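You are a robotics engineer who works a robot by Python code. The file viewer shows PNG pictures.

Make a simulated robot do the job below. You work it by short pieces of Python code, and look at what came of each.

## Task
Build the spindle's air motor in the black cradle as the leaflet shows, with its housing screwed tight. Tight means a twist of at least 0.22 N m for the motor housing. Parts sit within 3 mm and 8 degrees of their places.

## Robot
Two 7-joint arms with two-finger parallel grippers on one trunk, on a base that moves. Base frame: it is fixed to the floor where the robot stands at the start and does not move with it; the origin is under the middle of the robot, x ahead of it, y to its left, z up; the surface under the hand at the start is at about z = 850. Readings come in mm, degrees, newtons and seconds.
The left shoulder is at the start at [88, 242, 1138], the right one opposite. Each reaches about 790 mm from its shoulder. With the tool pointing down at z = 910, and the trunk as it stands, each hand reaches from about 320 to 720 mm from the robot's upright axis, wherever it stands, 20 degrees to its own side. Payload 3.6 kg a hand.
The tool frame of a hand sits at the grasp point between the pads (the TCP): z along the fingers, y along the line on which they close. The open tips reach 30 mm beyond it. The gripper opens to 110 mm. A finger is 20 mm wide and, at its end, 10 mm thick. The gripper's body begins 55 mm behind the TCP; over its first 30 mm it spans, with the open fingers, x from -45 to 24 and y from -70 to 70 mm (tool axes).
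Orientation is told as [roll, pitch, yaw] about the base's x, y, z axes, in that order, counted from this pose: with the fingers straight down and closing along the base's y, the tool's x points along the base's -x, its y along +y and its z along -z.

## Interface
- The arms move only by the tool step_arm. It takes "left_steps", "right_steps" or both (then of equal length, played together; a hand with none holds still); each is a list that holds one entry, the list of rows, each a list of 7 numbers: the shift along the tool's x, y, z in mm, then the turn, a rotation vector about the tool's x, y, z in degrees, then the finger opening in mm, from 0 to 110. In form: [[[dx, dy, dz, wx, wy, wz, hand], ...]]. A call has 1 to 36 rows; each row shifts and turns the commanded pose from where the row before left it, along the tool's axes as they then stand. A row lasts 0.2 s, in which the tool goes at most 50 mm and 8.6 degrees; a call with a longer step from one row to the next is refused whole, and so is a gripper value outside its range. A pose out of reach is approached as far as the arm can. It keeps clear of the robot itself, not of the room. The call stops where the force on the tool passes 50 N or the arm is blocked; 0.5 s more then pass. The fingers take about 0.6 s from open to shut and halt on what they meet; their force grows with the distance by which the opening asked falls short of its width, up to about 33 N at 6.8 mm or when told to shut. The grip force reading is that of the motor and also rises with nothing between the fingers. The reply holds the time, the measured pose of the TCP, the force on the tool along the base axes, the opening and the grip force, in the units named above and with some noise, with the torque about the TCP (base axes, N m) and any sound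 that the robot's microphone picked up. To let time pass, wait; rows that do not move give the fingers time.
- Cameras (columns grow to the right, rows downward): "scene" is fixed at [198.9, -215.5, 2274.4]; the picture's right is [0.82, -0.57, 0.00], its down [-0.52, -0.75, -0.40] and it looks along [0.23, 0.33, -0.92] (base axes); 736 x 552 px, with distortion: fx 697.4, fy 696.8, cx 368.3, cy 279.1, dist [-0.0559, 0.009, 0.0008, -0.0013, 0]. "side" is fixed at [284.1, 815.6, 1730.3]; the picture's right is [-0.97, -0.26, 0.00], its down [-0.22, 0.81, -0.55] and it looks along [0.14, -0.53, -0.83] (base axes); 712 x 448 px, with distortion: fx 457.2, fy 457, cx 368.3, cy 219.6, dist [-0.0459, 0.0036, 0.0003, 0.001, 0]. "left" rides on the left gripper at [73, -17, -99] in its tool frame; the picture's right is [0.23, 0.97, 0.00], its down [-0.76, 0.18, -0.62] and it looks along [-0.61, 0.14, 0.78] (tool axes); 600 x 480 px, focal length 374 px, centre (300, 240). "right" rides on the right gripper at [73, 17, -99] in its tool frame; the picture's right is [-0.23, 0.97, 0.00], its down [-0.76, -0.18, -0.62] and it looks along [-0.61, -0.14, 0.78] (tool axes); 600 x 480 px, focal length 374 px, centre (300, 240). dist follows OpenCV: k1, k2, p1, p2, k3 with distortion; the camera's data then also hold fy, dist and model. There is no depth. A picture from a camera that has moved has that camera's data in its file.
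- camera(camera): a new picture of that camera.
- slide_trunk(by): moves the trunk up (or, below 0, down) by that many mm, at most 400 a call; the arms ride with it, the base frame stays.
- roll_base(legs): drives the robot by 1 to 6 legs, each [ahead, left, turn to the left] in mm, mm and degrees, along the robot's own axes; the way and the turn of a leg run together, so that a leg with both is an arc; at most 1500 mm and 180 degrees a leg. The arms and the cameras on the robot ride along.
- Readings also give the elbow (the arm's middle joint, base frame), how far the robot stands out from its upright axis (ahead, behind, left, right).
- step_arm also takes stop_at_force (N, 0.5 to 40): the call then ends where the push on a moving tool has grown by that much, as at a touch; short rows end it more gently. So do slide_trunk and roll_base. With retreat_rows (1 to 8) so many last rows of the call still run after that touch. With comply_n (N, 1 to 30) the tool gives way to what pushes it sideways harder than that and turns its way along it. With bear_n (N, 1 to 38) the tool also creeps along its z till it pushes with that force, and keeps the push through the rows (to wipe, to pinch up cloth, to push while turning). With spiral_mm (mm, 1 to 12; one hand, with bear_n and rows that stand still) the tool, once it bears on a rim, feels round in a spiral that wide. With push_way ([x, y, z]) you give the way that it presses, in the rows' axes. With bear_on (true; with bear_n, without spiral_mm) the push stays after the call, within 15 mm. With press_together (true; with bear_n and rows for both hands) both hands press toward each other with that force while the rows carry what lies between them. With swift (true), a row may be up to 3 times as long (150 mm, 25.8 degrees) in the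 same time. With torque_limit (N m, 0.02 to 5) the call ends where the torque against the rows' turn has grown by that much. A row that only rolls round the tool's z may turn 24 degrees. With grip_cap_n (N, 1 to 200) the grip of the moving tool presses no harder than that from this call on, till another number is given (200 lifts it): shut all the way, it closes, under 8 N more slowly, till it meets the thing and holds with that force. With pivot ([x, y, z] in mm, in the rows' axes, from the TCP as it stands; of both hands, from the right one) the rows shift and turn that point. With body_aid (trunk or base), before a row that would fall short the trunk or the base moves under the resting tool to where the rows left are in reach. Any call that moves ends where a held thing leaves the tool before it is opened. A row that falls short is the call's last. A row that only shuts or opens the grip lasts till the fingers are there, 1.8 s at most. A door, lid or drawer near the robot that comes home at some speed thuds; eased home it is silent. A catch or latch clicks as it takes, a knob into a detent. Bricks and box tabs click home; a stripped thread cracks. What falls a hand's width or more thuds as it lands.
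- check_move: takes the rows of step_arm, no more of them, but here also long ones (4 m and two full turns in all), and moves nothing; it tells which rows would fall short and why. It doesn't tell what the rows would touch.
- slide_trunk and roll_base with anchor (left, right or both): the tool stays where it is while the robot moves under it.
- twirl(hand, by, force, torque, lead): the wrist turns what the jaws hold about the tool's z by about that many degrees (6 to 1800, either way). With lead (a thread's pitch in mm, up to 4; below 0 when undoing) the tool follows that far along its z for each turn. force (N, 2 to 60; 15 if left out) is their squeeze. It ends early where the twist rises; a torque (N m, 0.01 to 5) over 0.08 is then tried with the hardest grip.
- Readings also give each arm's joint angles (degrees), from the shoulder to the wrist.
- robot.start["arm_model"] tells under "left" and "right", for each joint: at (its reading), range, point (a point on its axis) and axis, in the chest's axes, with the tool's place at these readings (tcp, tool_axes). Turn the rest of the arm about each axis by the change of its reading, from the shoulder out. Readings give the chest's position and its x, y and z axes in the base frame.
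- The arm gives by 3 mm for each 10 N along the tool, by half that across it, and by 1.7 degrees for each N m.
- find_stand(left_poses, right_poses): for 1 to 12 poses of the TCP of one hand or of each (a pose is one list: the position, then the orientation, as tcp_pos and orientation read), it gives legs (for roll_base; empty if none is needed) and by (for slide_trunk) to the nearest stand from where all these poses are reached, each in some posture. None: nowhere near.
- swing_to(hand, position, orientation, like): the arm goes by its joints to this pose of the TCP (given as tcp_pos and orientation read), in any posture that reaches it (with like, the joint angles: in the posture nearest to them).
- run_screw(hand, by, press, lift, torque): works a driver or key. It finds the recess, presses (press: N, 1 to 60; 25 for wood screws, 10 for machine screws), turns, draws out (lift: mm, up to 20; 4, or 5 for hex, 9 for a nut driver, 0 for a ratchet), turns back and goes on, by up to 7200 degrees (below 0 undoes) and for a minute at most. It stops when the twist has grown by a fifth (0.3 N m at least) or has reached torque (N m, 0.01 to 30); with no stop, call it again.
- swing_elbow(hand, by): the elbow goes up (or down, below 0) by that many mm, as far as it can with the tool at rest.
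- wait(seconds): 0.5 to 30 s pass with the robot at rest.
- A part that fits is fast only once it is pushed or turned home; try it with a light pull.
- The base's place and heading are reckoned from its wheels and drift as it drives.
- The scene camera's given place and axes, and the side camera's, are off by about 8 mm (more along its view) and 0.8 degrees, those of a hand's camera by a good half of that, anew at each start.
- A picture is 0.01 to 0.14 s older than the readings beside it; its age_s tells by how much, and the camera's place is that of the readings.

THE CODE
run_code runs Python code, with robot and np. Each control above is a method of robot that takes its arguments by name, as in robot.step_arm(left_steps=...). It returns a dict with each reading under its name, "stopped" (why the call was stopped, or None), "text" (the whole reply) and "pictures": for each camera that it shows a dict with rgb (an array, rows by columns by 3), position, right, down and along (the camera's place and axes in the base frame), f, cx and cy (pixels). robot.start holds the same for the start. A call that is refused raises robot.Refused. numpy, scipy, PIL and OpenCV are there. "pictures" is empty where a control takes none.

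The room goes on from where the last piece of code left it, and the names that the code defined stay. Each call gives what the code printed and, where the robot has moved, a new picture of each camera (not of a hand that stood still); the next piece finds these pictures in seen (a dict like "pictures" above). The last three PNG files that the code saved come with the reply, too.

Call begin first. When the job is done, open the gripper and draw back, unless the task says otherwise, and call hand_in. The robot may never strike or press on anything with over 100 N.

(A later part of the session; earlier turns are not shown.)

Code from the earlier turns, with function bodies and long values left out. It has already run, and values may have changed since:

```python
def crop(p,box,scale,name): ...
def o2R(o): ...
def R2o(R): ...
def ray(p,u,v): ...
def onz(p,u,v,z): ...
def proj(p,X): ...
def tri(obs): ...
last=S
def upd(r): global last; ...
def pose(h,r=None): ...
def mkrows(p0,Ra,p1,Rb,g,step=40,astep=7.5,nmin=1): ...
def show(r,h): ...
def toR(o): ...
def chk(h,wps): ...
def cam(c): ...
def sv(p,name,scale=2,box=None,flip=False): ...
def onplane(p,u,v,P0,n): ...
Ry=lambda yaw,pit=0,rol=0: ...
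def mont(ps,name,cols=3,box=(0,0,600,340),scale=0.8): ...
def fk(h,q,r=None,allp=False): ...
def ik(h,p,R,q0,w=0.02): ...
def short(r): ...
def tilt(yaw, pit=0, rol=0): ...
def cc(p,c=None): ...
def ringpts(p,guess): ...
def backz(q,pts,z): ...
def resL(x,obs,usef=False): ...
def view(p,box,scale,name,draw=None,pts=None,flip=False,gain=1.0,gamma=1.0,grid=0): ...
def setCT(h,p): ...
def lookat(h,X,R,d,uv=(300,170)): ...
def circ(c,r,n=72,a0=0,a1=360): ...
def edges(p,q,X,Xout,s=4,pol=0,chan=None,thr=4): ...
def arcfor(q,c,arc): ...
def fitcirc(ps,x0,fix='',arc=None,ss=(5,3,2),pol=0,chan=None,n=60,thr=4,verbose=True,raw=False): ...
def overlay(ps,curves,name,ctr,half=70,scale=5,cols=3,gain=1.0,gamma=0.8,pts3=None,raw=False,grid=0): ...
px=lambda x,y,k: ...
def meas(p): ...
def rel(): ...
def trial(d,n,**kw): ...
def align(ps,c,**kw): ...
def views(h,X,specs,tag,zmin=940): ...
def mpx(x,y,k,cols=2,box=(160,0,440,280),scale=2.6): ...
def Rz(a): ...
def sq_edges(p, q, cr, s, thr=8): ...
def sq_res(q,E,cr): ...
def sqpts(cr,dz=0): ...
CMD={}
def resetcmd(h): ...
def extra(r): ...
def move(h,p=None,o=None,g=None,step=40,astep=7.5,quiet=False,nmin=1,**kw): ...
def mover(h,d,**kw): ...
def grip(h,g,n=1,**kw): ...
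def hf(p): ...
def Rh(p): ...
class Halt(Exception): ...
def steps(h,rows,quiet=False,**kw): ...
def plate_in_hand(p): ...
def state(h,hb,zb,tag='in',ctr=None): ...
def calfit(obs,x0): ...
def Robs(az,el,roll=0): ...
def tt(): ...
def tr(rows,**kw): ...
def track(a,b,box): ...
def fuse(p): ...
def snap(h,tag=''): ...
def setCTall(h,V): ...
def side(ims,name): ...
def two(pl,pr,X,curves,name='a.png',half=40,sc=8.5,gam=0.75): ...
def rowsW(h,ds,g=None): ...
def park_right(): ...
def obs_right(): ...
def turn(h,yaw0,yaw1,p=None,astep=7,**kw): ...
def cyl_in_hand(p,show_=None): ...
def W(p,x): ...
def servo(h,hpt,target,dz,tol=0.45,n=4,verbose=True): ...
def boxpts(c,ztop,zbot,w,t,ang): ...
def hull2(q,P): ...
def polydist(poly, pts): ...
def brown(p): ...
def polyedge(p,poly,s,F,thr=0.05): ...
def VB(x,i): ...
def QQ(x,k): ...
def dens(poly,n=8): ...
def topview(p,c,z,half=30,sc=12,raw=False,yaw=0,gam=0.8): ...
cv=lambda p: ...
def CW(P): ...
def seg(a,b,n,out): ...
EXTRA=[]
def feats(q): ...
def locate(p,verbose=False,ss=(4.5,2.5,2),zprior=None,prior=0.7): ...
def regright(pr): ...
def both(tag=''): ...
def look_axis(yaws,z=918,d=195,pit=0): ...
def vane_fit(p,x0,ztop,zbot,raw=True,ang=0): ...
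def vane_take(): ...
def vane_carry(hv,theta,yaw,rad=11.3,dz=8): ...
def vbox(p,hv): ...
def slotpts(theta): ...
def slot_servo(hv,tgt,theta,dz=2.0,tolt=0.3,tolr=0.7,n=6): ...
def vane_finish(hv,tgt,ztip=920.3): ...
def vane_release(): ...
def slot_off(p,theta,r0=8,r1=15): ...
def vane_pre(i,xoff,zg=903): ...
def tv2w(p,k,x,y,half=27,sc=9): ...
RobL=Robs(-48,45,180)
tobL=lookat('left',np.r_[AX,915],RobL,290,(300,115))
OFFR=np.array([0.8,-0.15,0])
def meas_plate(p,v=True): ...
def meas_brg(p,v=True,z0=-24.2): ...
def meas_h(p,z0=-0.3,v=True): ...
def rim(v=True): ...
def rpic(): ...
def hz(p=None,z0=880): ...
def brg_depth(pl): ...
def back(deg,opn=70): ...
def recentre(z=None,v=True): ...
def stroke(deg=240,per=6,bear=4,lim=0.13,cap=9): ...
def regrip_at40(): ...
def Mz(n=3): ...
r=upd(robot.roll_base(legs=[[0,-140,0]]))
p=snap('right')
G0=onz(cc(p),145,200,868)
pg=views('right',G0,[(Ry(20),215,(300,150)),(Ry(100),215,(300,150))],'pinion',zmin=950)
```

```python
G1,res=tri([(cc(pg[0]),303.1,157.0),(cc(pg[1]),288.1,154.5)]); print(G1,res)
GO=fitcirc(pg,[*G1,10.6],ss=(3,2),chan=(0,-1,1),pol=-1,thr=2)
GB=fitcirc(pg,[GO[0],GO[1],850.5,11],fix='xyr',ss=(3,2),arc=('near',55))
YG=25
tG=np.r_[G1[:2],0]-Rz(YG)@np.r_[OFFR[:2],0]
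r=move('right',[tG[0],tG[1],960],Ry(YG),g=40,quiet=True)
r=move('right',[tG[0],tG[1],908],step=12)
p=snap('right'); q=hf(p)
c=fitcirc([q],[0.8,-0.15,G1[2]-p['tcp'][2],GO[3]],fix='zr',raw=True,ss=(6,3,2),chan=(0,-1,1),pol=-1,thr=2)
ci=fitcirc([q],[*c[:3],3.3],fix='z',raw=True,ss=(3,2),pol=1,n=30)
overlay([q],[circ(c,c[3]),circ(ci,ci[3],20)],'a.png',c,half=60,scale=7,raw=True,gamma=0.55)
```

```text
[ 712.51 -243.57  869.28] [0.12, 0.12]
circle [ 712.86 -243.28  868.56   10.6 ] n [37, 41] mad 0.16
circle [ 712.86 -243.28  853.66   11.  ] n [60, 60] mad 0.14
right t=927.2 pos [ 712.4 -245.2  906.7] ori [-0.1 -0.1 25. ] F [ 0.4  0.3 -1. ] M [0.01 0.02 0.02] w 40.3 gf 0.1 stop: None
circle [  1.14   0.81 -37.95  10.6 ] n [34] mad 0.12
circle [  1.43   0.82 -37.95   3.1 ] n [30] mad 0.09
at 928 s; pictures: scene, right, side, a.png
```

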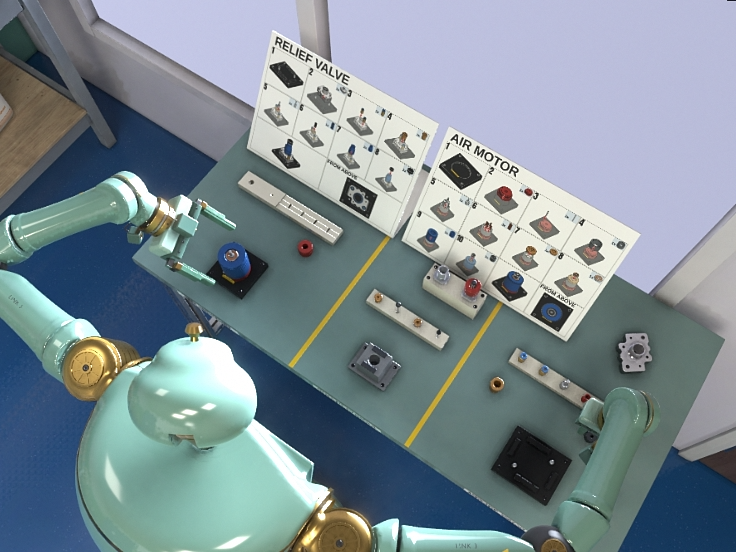

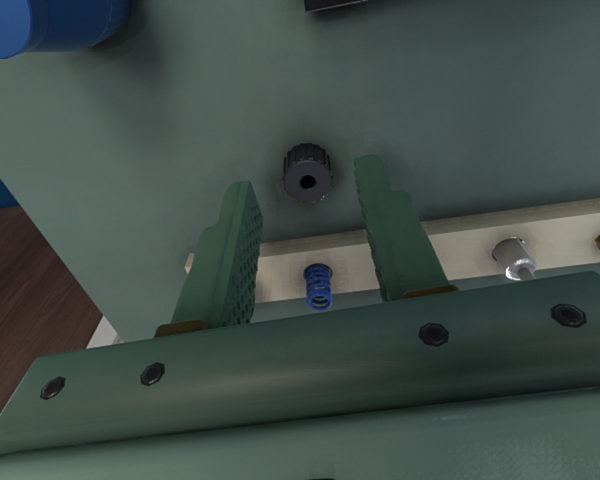

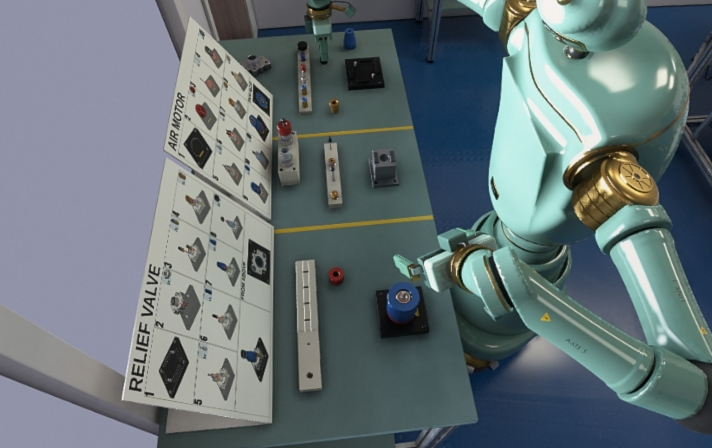

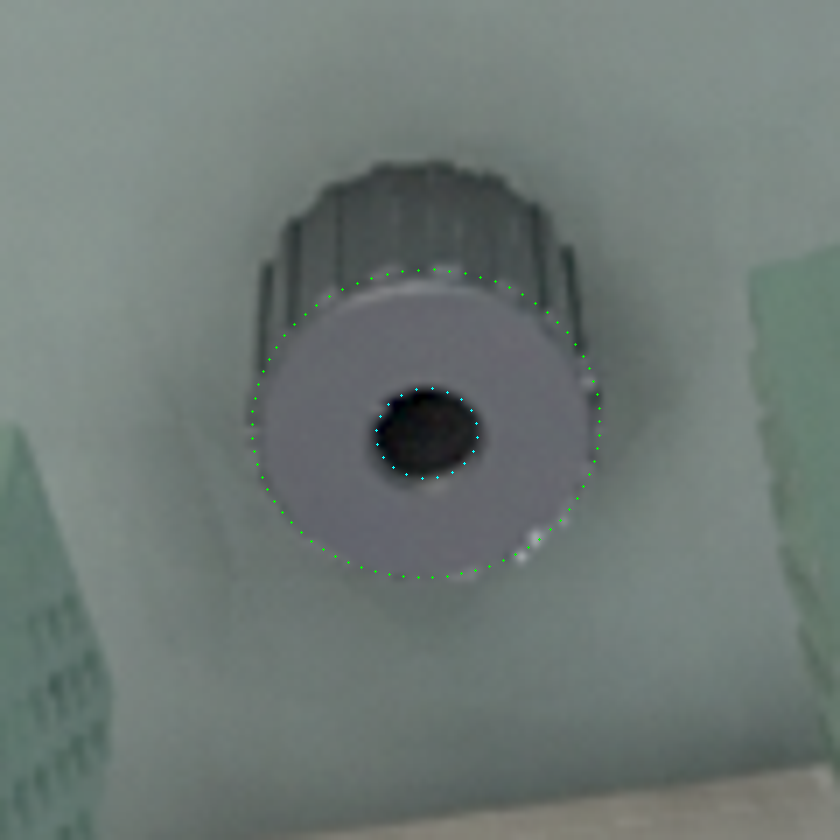

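```python
d=Rz(YG)@np.array([0.4,0.7,0])
r=mover('right',[d[0],d[1],-14],step=7,quiet=True)
r=move('right',[CMD['right'][0][0],CMD['right'][0][1],884.5],step=2,stop_at_force=4)
def meas_g(p,z0,v=True):
    q=hf(p)
    ci=fitcirc([q],[0.9,0,z0,3.1],fix='z',raw=True,ss=(6,3,2),pol=1,n=30,verbose=False)
    c=fitcirc([q],[*ci[:3],10.6],fix='z',raw=True,ss=(3,2),chan=(0,-1,1),pol=-1,thr=2,verbose=False)
    if v: print('pinion in hand: hole',ci,'rim',c)
    return ci,c
p=snap('right'); q=hf(p); print(p['tcp']); ZG=868.8-p['tcp'][2]
ci,c=meas_g(p,ZG)
overlay([q],[circ(c,c[3]),circ(ci,ci[3],20),circ(ci-[0,0,16,0],11)],'a.png',c,half=60,scale=7,raw=True,gamma=0.55)
```

```text
right t=929.9 pos [ 712.4 -244.9  883.7] ori [-0.1 -0.1 25.1] F [ 0.  -0.1 -0.7] M [-0.01 -0.01  0.01] w 40.3 gf 0.0 stop: None
[ 710.98 -244.44  883.48]
pinion in hand: hole [  1.05  -0.04 -14.68   3.1 ] rim [  0.57  -0.09 -14.68  10.82]
at 930 s; pictures: scene, right, side, a.png
```

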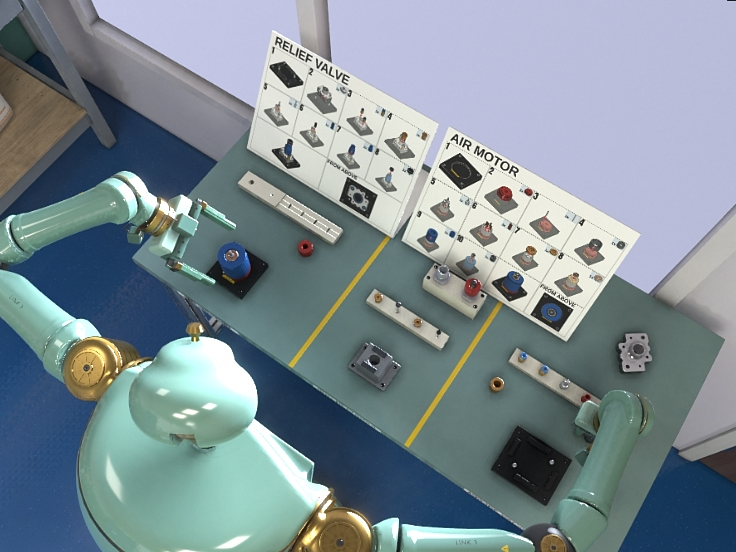

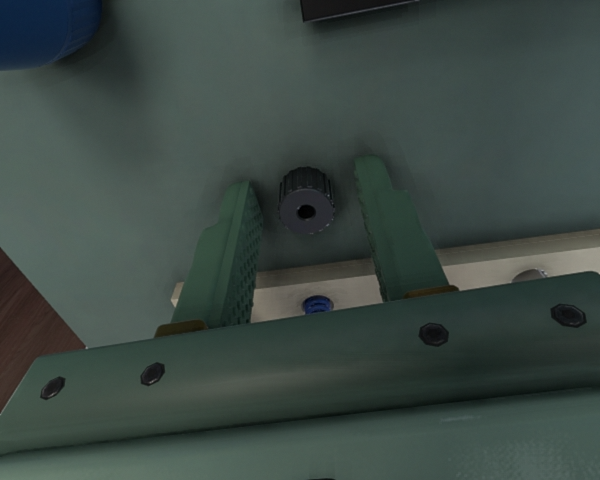

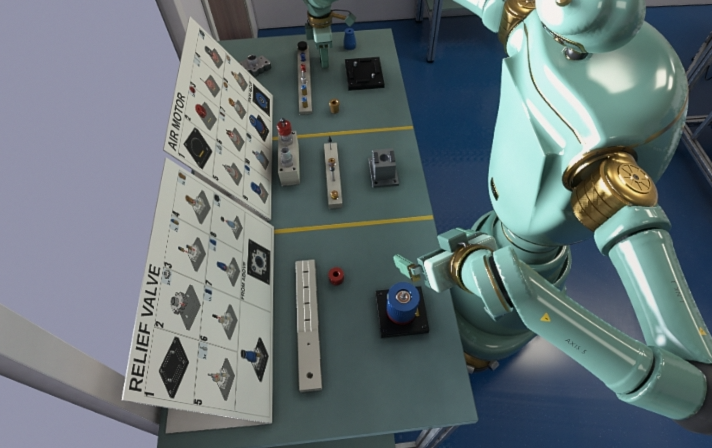

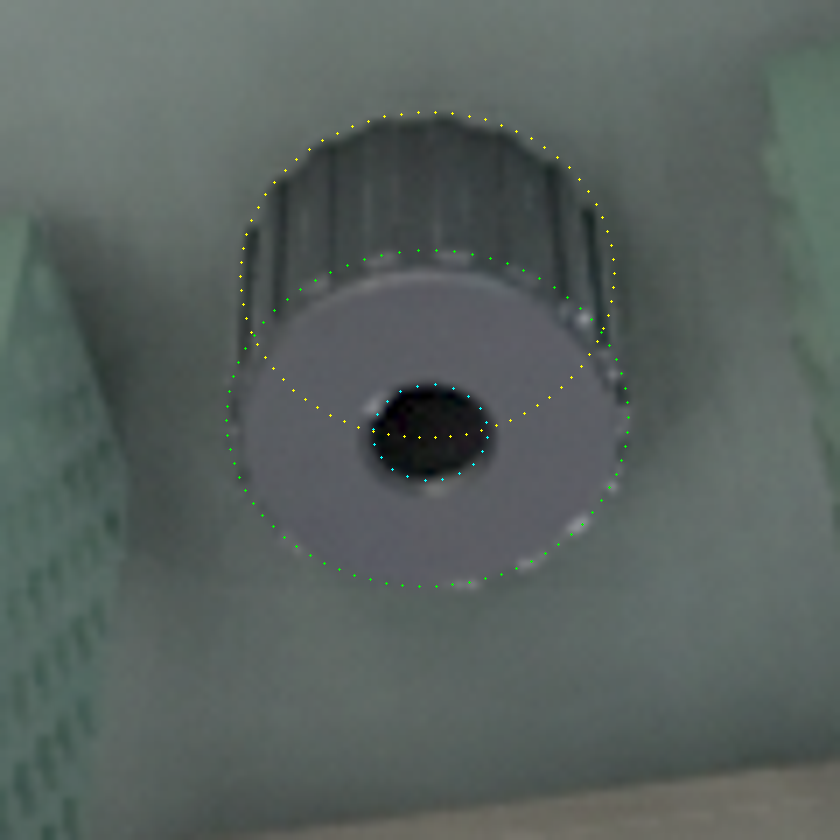

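```python
grip('right',27,quiet=True)
r=grip('right',0,n=2)
r=mover('right',[0,0,18],step=6)
p=snap('right'); q=hf(p); ci,c=meas_g(p,ZG)
overlay([q],[circ(c,c[3]),circ(ci,ci[3],20),circ(ci-[0,0,16,0],11)],'a.png',c,half=60,scale=7,raw=True,gamma=0.55)
```

```text
right t=931.8 pos [ 712.2 -244.4  883.5] ori [-0.1 -0.1 25. ] F [ 0.5 -0.5 -0.1] M [ 0.01  0.01 -0.03] w 19.8 gf 33.2 stop: None
right t=932.9 pos [ 711.2 -243.2  902.3] ori [ 0.  -0.1 25.1] F [0.  1.3 0.8] M [0.   0.01 0.03] w 19.8 gf 33.7 stop: None
pinion in hand: hole [  1.26   0.51 -14.68   3.2 ] rim [  1.16   0.28 -14.68  10.37]
at 933 s; pictures: scene, right, side, a.png
```

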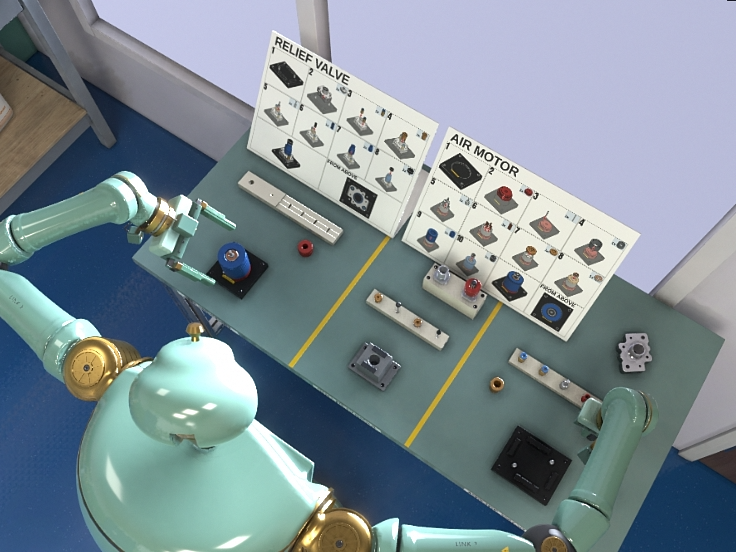

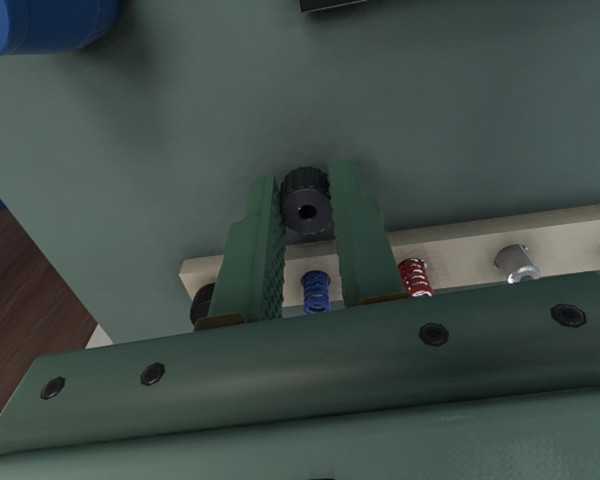

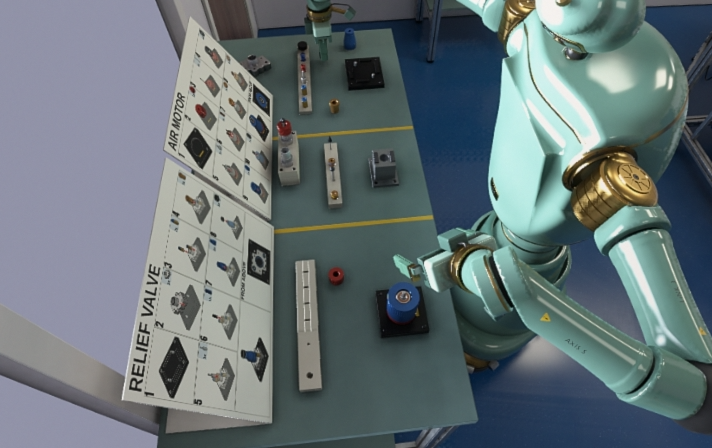

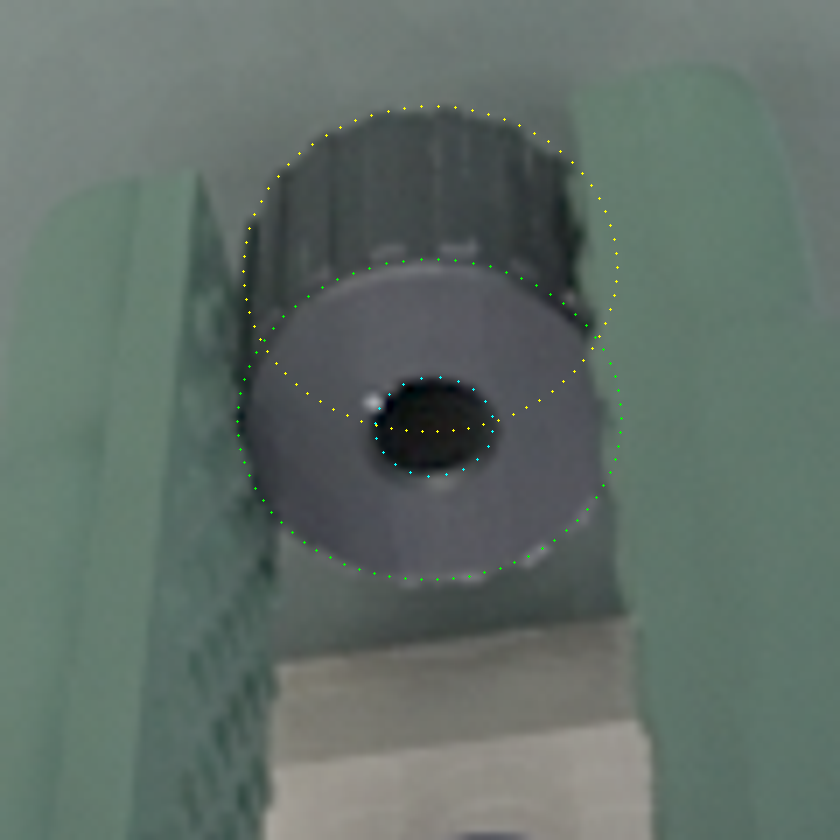

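```python
r=mover('right',[0,0,985-CMD['right'][0][2]],step=12,quiet=True)
r=move('right',[545,-130,985],Ry(80),step=16,astep=5)
r=upd(robot.roll_base(legs=[[0,140,0]])); resetcmd('left'); resetcmd('right')
extra(r); print([l for l in r['text'].split('\n') if l.startswith('robot x')]); show(r,'left'); show(r,'right')
r=move('left',tobL,RobL,step=20)
ci,c=meas_g(snap('right'),ZG)
pl=snap('left')
A_=[circ([305.6,467.6,935.6],30.0),circ([305.6,467.8,953.4],3.2,16)]
overlay([pl],A_,'a.png',[305.6,467.6,915],half=130,scale=3.3)
```

```text
right t=938.2 pos [ 544.4 -129.1  984.3] ori [ 0.  -0.2 80.2] F [ 1.6  0.1 -0.9] M [-0.01  0.   -0.05] w 19.8 gf 33.0 stop: None
['robot x, y, heading: [-34.9, 169.0, 21.8]']
left t=939.6 pos [ 215.5  561.3 1071.4] ori [  0.2 -45.  -48.3] F [-0.1 -0.4 -0.7] M [ 0.04  0.05 -0.01] w 109.8 gf 0.0 stop: None
right t=939.6 pos [493.2  -1.9 984.7] ori [ 0.2 -0.2 80.1] F [ 1.5 -0.5 -0.7] M [ 0.01 -0.01 -0.03] w 19.8 gf 33.2 stop: None
left t=940.8 pos [ 218.   564.2 1018.8] ori [  0.2 -45.1 -48.4] F [-0.4 -0.5  0.7] M [-0.01 -0.02  0.01] w 109.8 gf 0.1 stop: None
pinion in hand: hole [  1.13   0.22 -14.68   3.07] rim [  1.26   0.31 -14.68  10.05]
at 942 s; pictures: scene, right, left, side, a.png
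```

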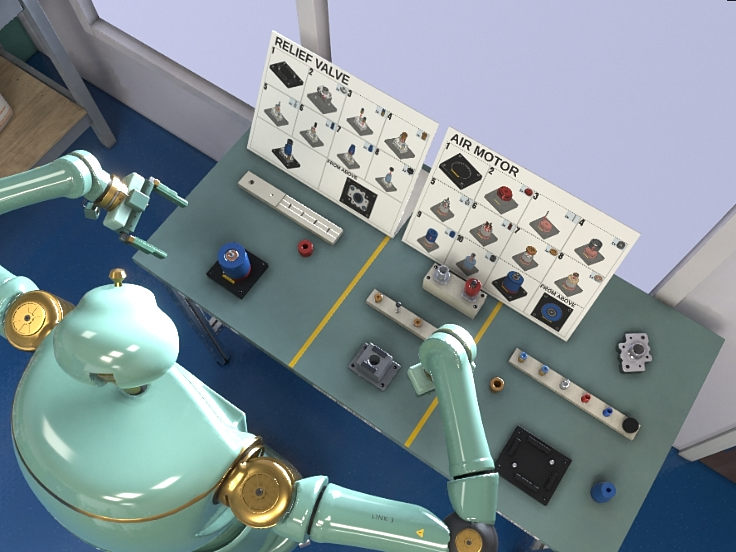

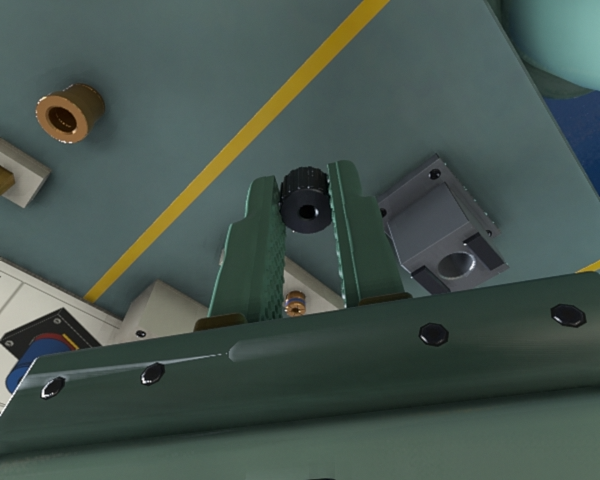

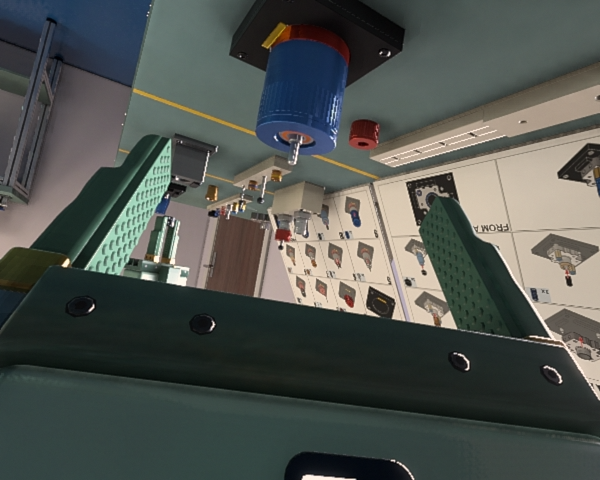

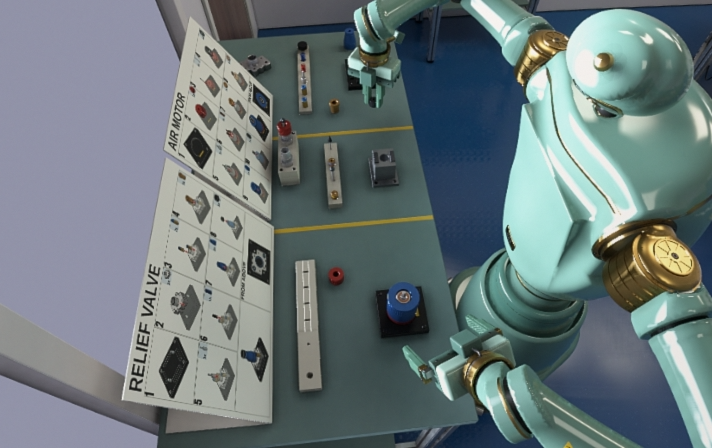

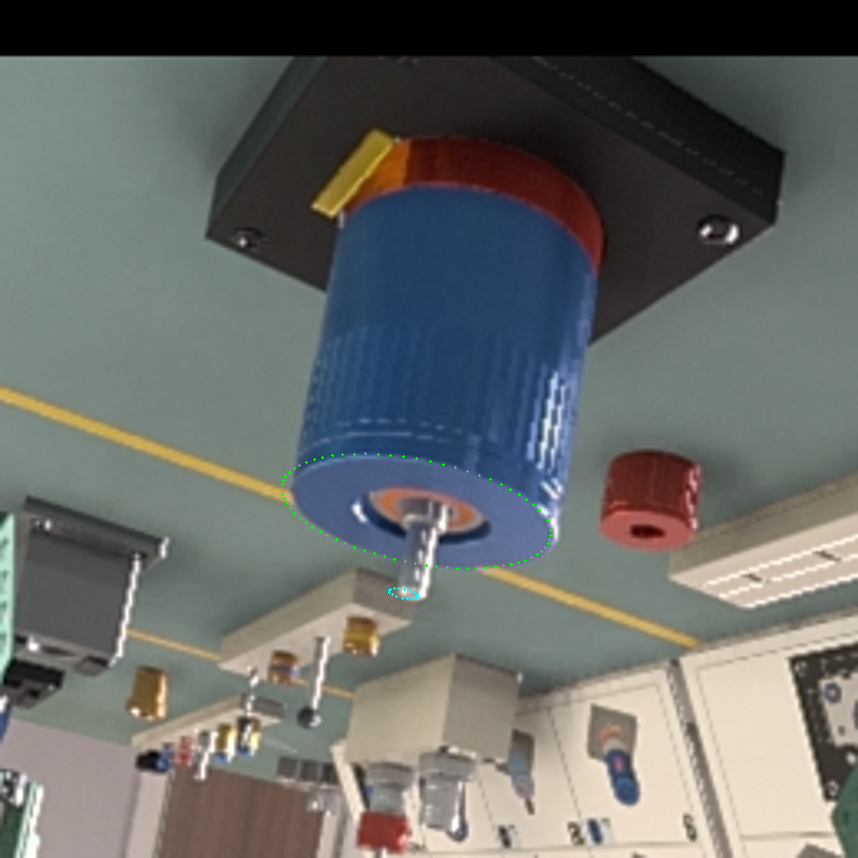

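```python
r=upd(robot.wait(seconds=0.5)); show(r,'right'); show(r,'left')
assert 17<r['right_gripper_width']<23
YQ=112
r=move('right',[400,250,1000],Ry(98),step=18,astep=3,quiet=True)
r=move('right',[307,468,1000],Ry(YQ),step=14,astep=2)
print(last['right_joint angles'])
def loc2(p,v=True):
    return locate(locate(p,False,ss=(8,5,3),prior=3.0),v)
pr0=snap('right'); pl0=snap('left')
pr=loc2(pr0); pl=loc2(pl0)
print('shift right',pr['position']-pr0['position'],'left',pl['position']-pl0['position'])
ci,c=meas_g(pr,ZG); X=W(pr,ci); print(X)
two(pl,pr,[305.6,467.8,955],[circ([305.6,467.6,935.6],30.0),circ([305.6,467.8,953.4],3.2,16),circ(X,10.8),circ(X-[0,0,16],10.8)],half=80,sc=5,gam=0.6)
```

```text
right t=942.3 pos [492.9  -0.6 985.9] ori [ 0.2 -0.1 80.1] F [-0.6  0.6 -1.1] M [ 0.01  0.02 -0.02] w 19.8 gf 32.7 stop: None
left t=942.3 pos [ 218.1  564.3 1018.9] ori [  0.2 -45.  -48.3] F [-0.3 -0.4 -0.1] M [ 0.01  0.   -0.01] w 109.8 gf 0.2 stop: None
right t=949.6 pos [305.7 469.7 999.7] ori [  0.1   0.2 111.9] F [-0.1  0.4 -0.2] M [ 0.   -0.04 -0.02] w 19.8 gf 33.1 stop: None
[109.2, -14.8, -89.5, 71.0, 134.3, -111.3, 32.0]
locate off [ 0.   -0.02  0.05] {'s0': 26, 's1': 0, 's2': 32, 'yo': 0, 'yr': 5}
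locate off [-0.03  0.01  0.03] {'s0': 26, 's1': 15, 's2': 18, 's3': 12}
shift right [-0.33 -0.83  2.25] left [-1.52 -0.74  0.67]
pinion in hand: hole [  1.12   0.32 -14.68   3.15] rim [  1.29   0.29 -14.68  10.03]
[304.83 469.98 987.36]
at 951 s; pictures: scene, right, side, a.png
```

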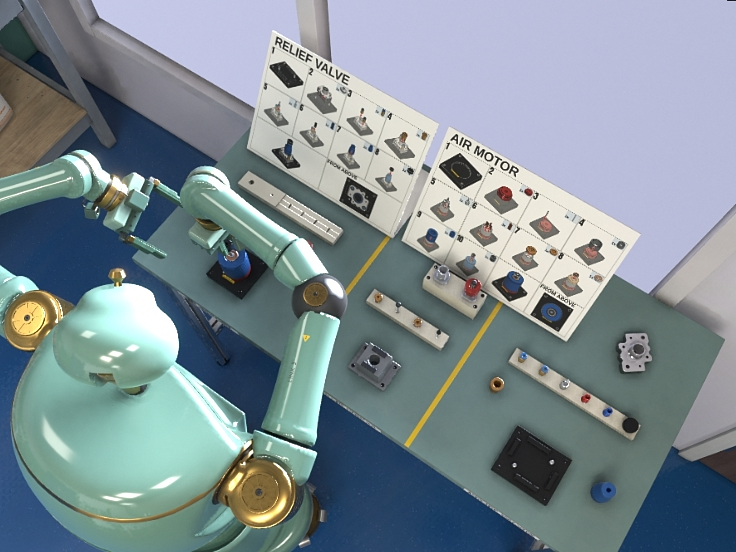

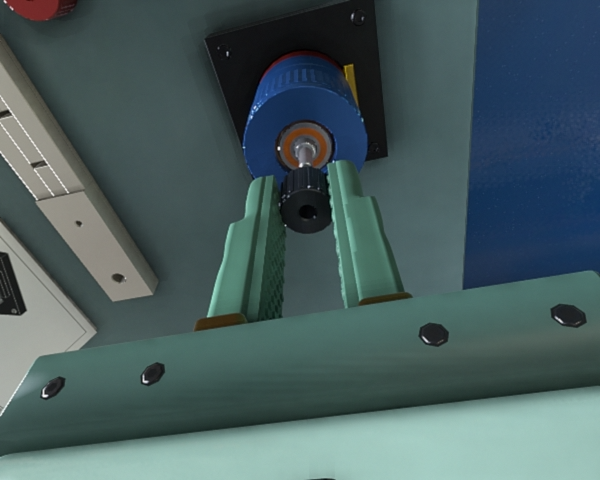

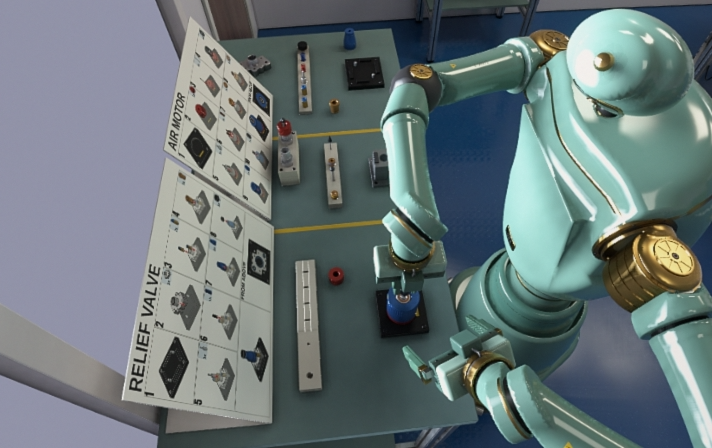

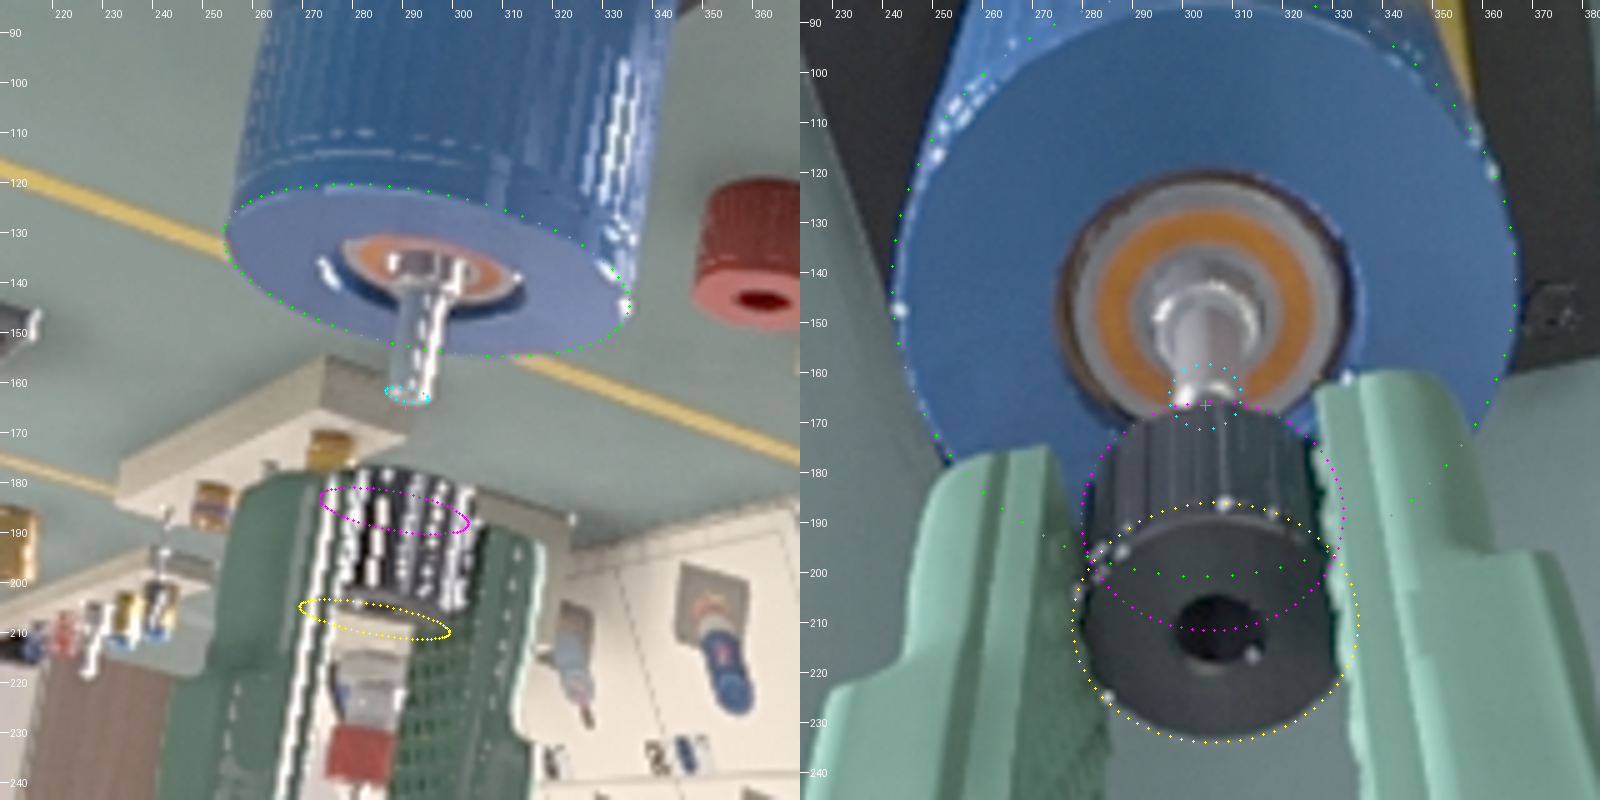

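```python
HTc=np.array([305.6,467.6,935.7,29.9]); BSc=np.array([305.65,467.7,933.7,10.5])
EXTRA.clear(); EXTRA.extend([(HTc,None),(BSc,None)])
pr=loc2(pr0); pl=loc2(pl0)
print('shift right',pr['position']-pr0['position'],'left',pl['position']-pl0['position'])
for zz in (-16.5,-17.5,-18.5):
    ci,c=meas_g(pr,zz); print(zz,W(pr,ci))
ci,c=meas_g(pr,-17.5); X=W(pr,ci)
two(pl,pr,[305.6,467.8,968],[circ(HTc,29.9),circ([305.6,467.8,953.4],3.2,16),circ(X,10.0),circ(X-[0,0,16],10.8)],half=42,sc=9.5,gam=0.6)
```

```text
locate off [ 0.01 -0.05  0.09] {'c0': 14, 'c1': 51, 's0': 26, 's1': 5, 's2': 33}
locate off [-0.06  0.01  0.05] {'c0': 49, 'c1': 28, 's0': 26, 's1': 15, 's2': 18, 's3': 12}
shift right [ 0.14 -1.97  2.26] left [-1.44 -0.82  0.59]
pinion in hand: hole [  2.31   0.08 -16.5    3.2 ] rim [  2.48   0.2  -16.5   10.33]
-16.5 [305.09 470.02 985.55]
pinion in hand: hole [  2.95  -0.08 -17.5    3.21] rim [  3.16  -0.09 -17.5   10.26]
-17.5 [304.99 470.67 984.55]
pinion in hand: hole [  3.6   -0.22 -18.5    3.24] rim [  3.8   -0.21 -18.5   10.35]
-18.5 [304.88 471.32 983.54]
pinion in hand: hole [  2.95  -0.08 -17.5    3.21] rim [  3.16  -0.09 -17.5   10.26]
at 951 s; pictures: a.png
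```

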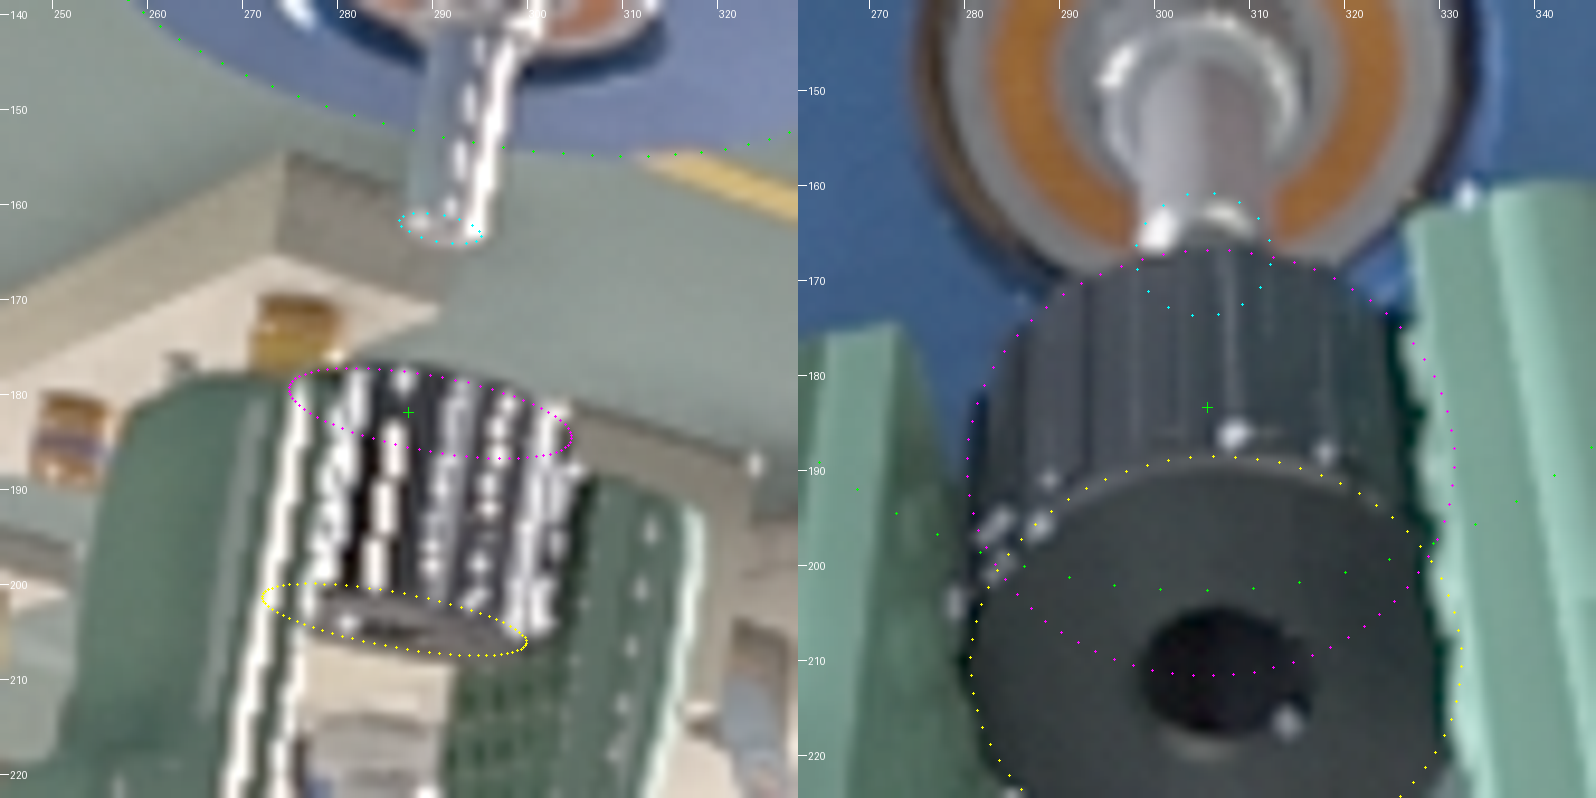

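```python
hG=np.array([3.0,-0.05,-17.5]); ST=np.array([305.6,467.9,953.4])
def look_g(draw=True):
    pr=loc2(snap('right'),False); pl=loc2(snap('left'),False)
    ci,c=meas_g(pr,-17.5,False); X=W(pr,hG)
    print('pinion top',X,'err',X-ST-[0,0,16],'in hand',ci[:2],'F',last['right_wrist_force'])
    if draw: two(pl,pr,X-[0,0,14],[circ(HTc,29.9),circ(ST,3.2,16),circ(X,10.0),circ(X-[0,0,16],10.8)],half=42,sc=9.5,gam=0.6)
    return pl,pr,X
r=mover('right',[0.6,-2.9,-6],step=3,quiet=True)
r=mover('right',[0,0,-6],step=2,stop_at_force=3)
pl,pr,X=look_g()
```

```text
right t=952.8 pos [306.8 466.1 987.4] ori [  0.1   0.3 111.9] F [ 0.1 -0.4 -0.1] M [-0.03 -0.01 -0.05] w 19.8 gf 33.2 stop: None
pinion top [305.31 467.05 972.12] err [-0.29 -0.85  2.72] in hand [ 2.96 -0.05] F [0.2, 0.6, -0.7]
at 954 s; pictures: scene, right, side, a.png
```

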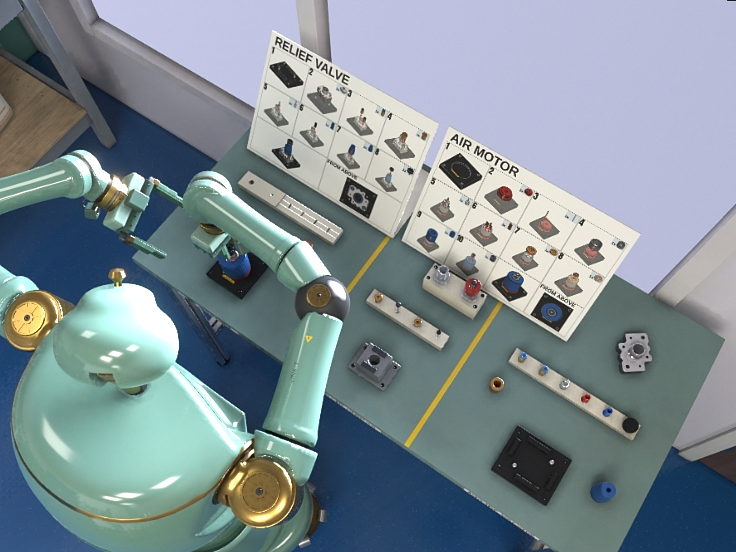

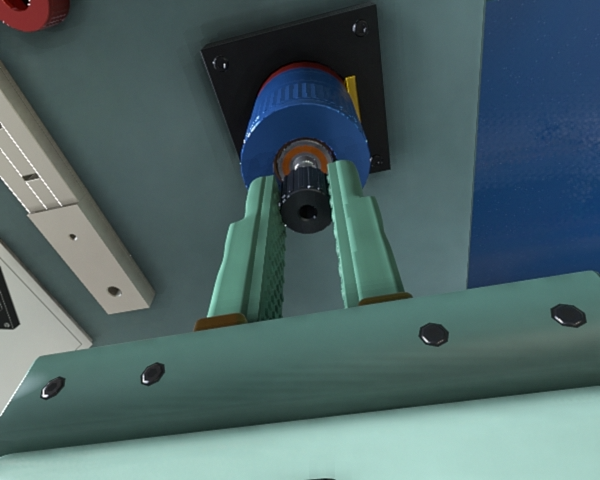

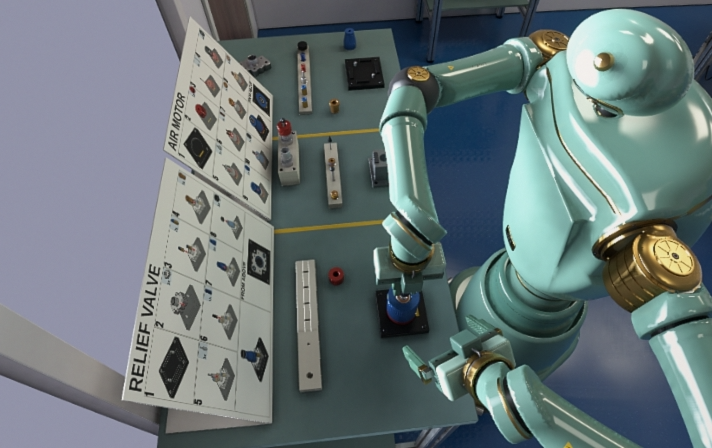

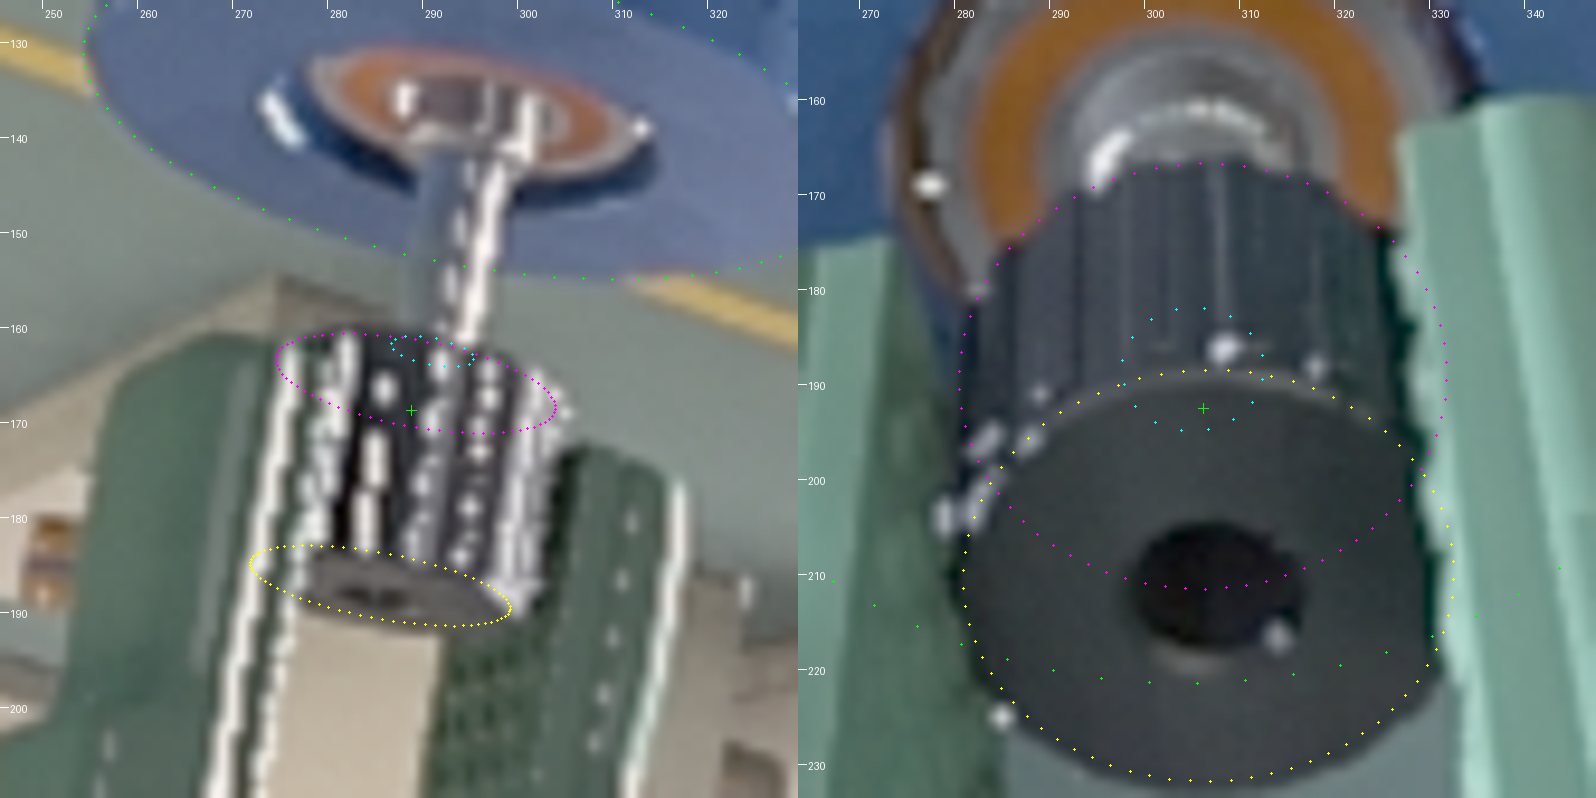

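```python
r=steps('right',rowsW('right',[(0.25,0.65,-0.8)]+[(0,0,-1)]*19),stop_at_force=3); extra(r)
r=upd(robot.wait(seconds=0.6)); print(r['right_mean force'])
pl,pr,X=look_g()
```

```text
right t=958.2 pos [307.8 466.4 970.3] ori [  0.1   0.3 111.9] F [ 0.2  0.2 -1.3] M [0.02 0.02 0.01] w 19.8 gf 33.0 stop: stopped in row 20 (right hand): the force on the tool changed by as much as was asked; the commanded pose now lies on the row's line, as far along as the tool got
   >> heard: snap | stopped in row 20 (right hand): the force on the tool changed by as much as was asked; the commanded pose now lies on the row's line, as far along as the tool got
   >> heard: snap | stopped in row 20 (right hand): the force on the tool changed by as much as was asked; the commanded pose now lies on the row's line, as far along as the tool got
[-0.47, -0.18, -1.16]
pinion top [305.61 468.22 954.97] err [  0.01   0.32 -14.43] in hand [ 3.48 -0.28] F [0.1, -0.3, -1.8]
at 960 s; pictures: scene, right, side, a.png
```

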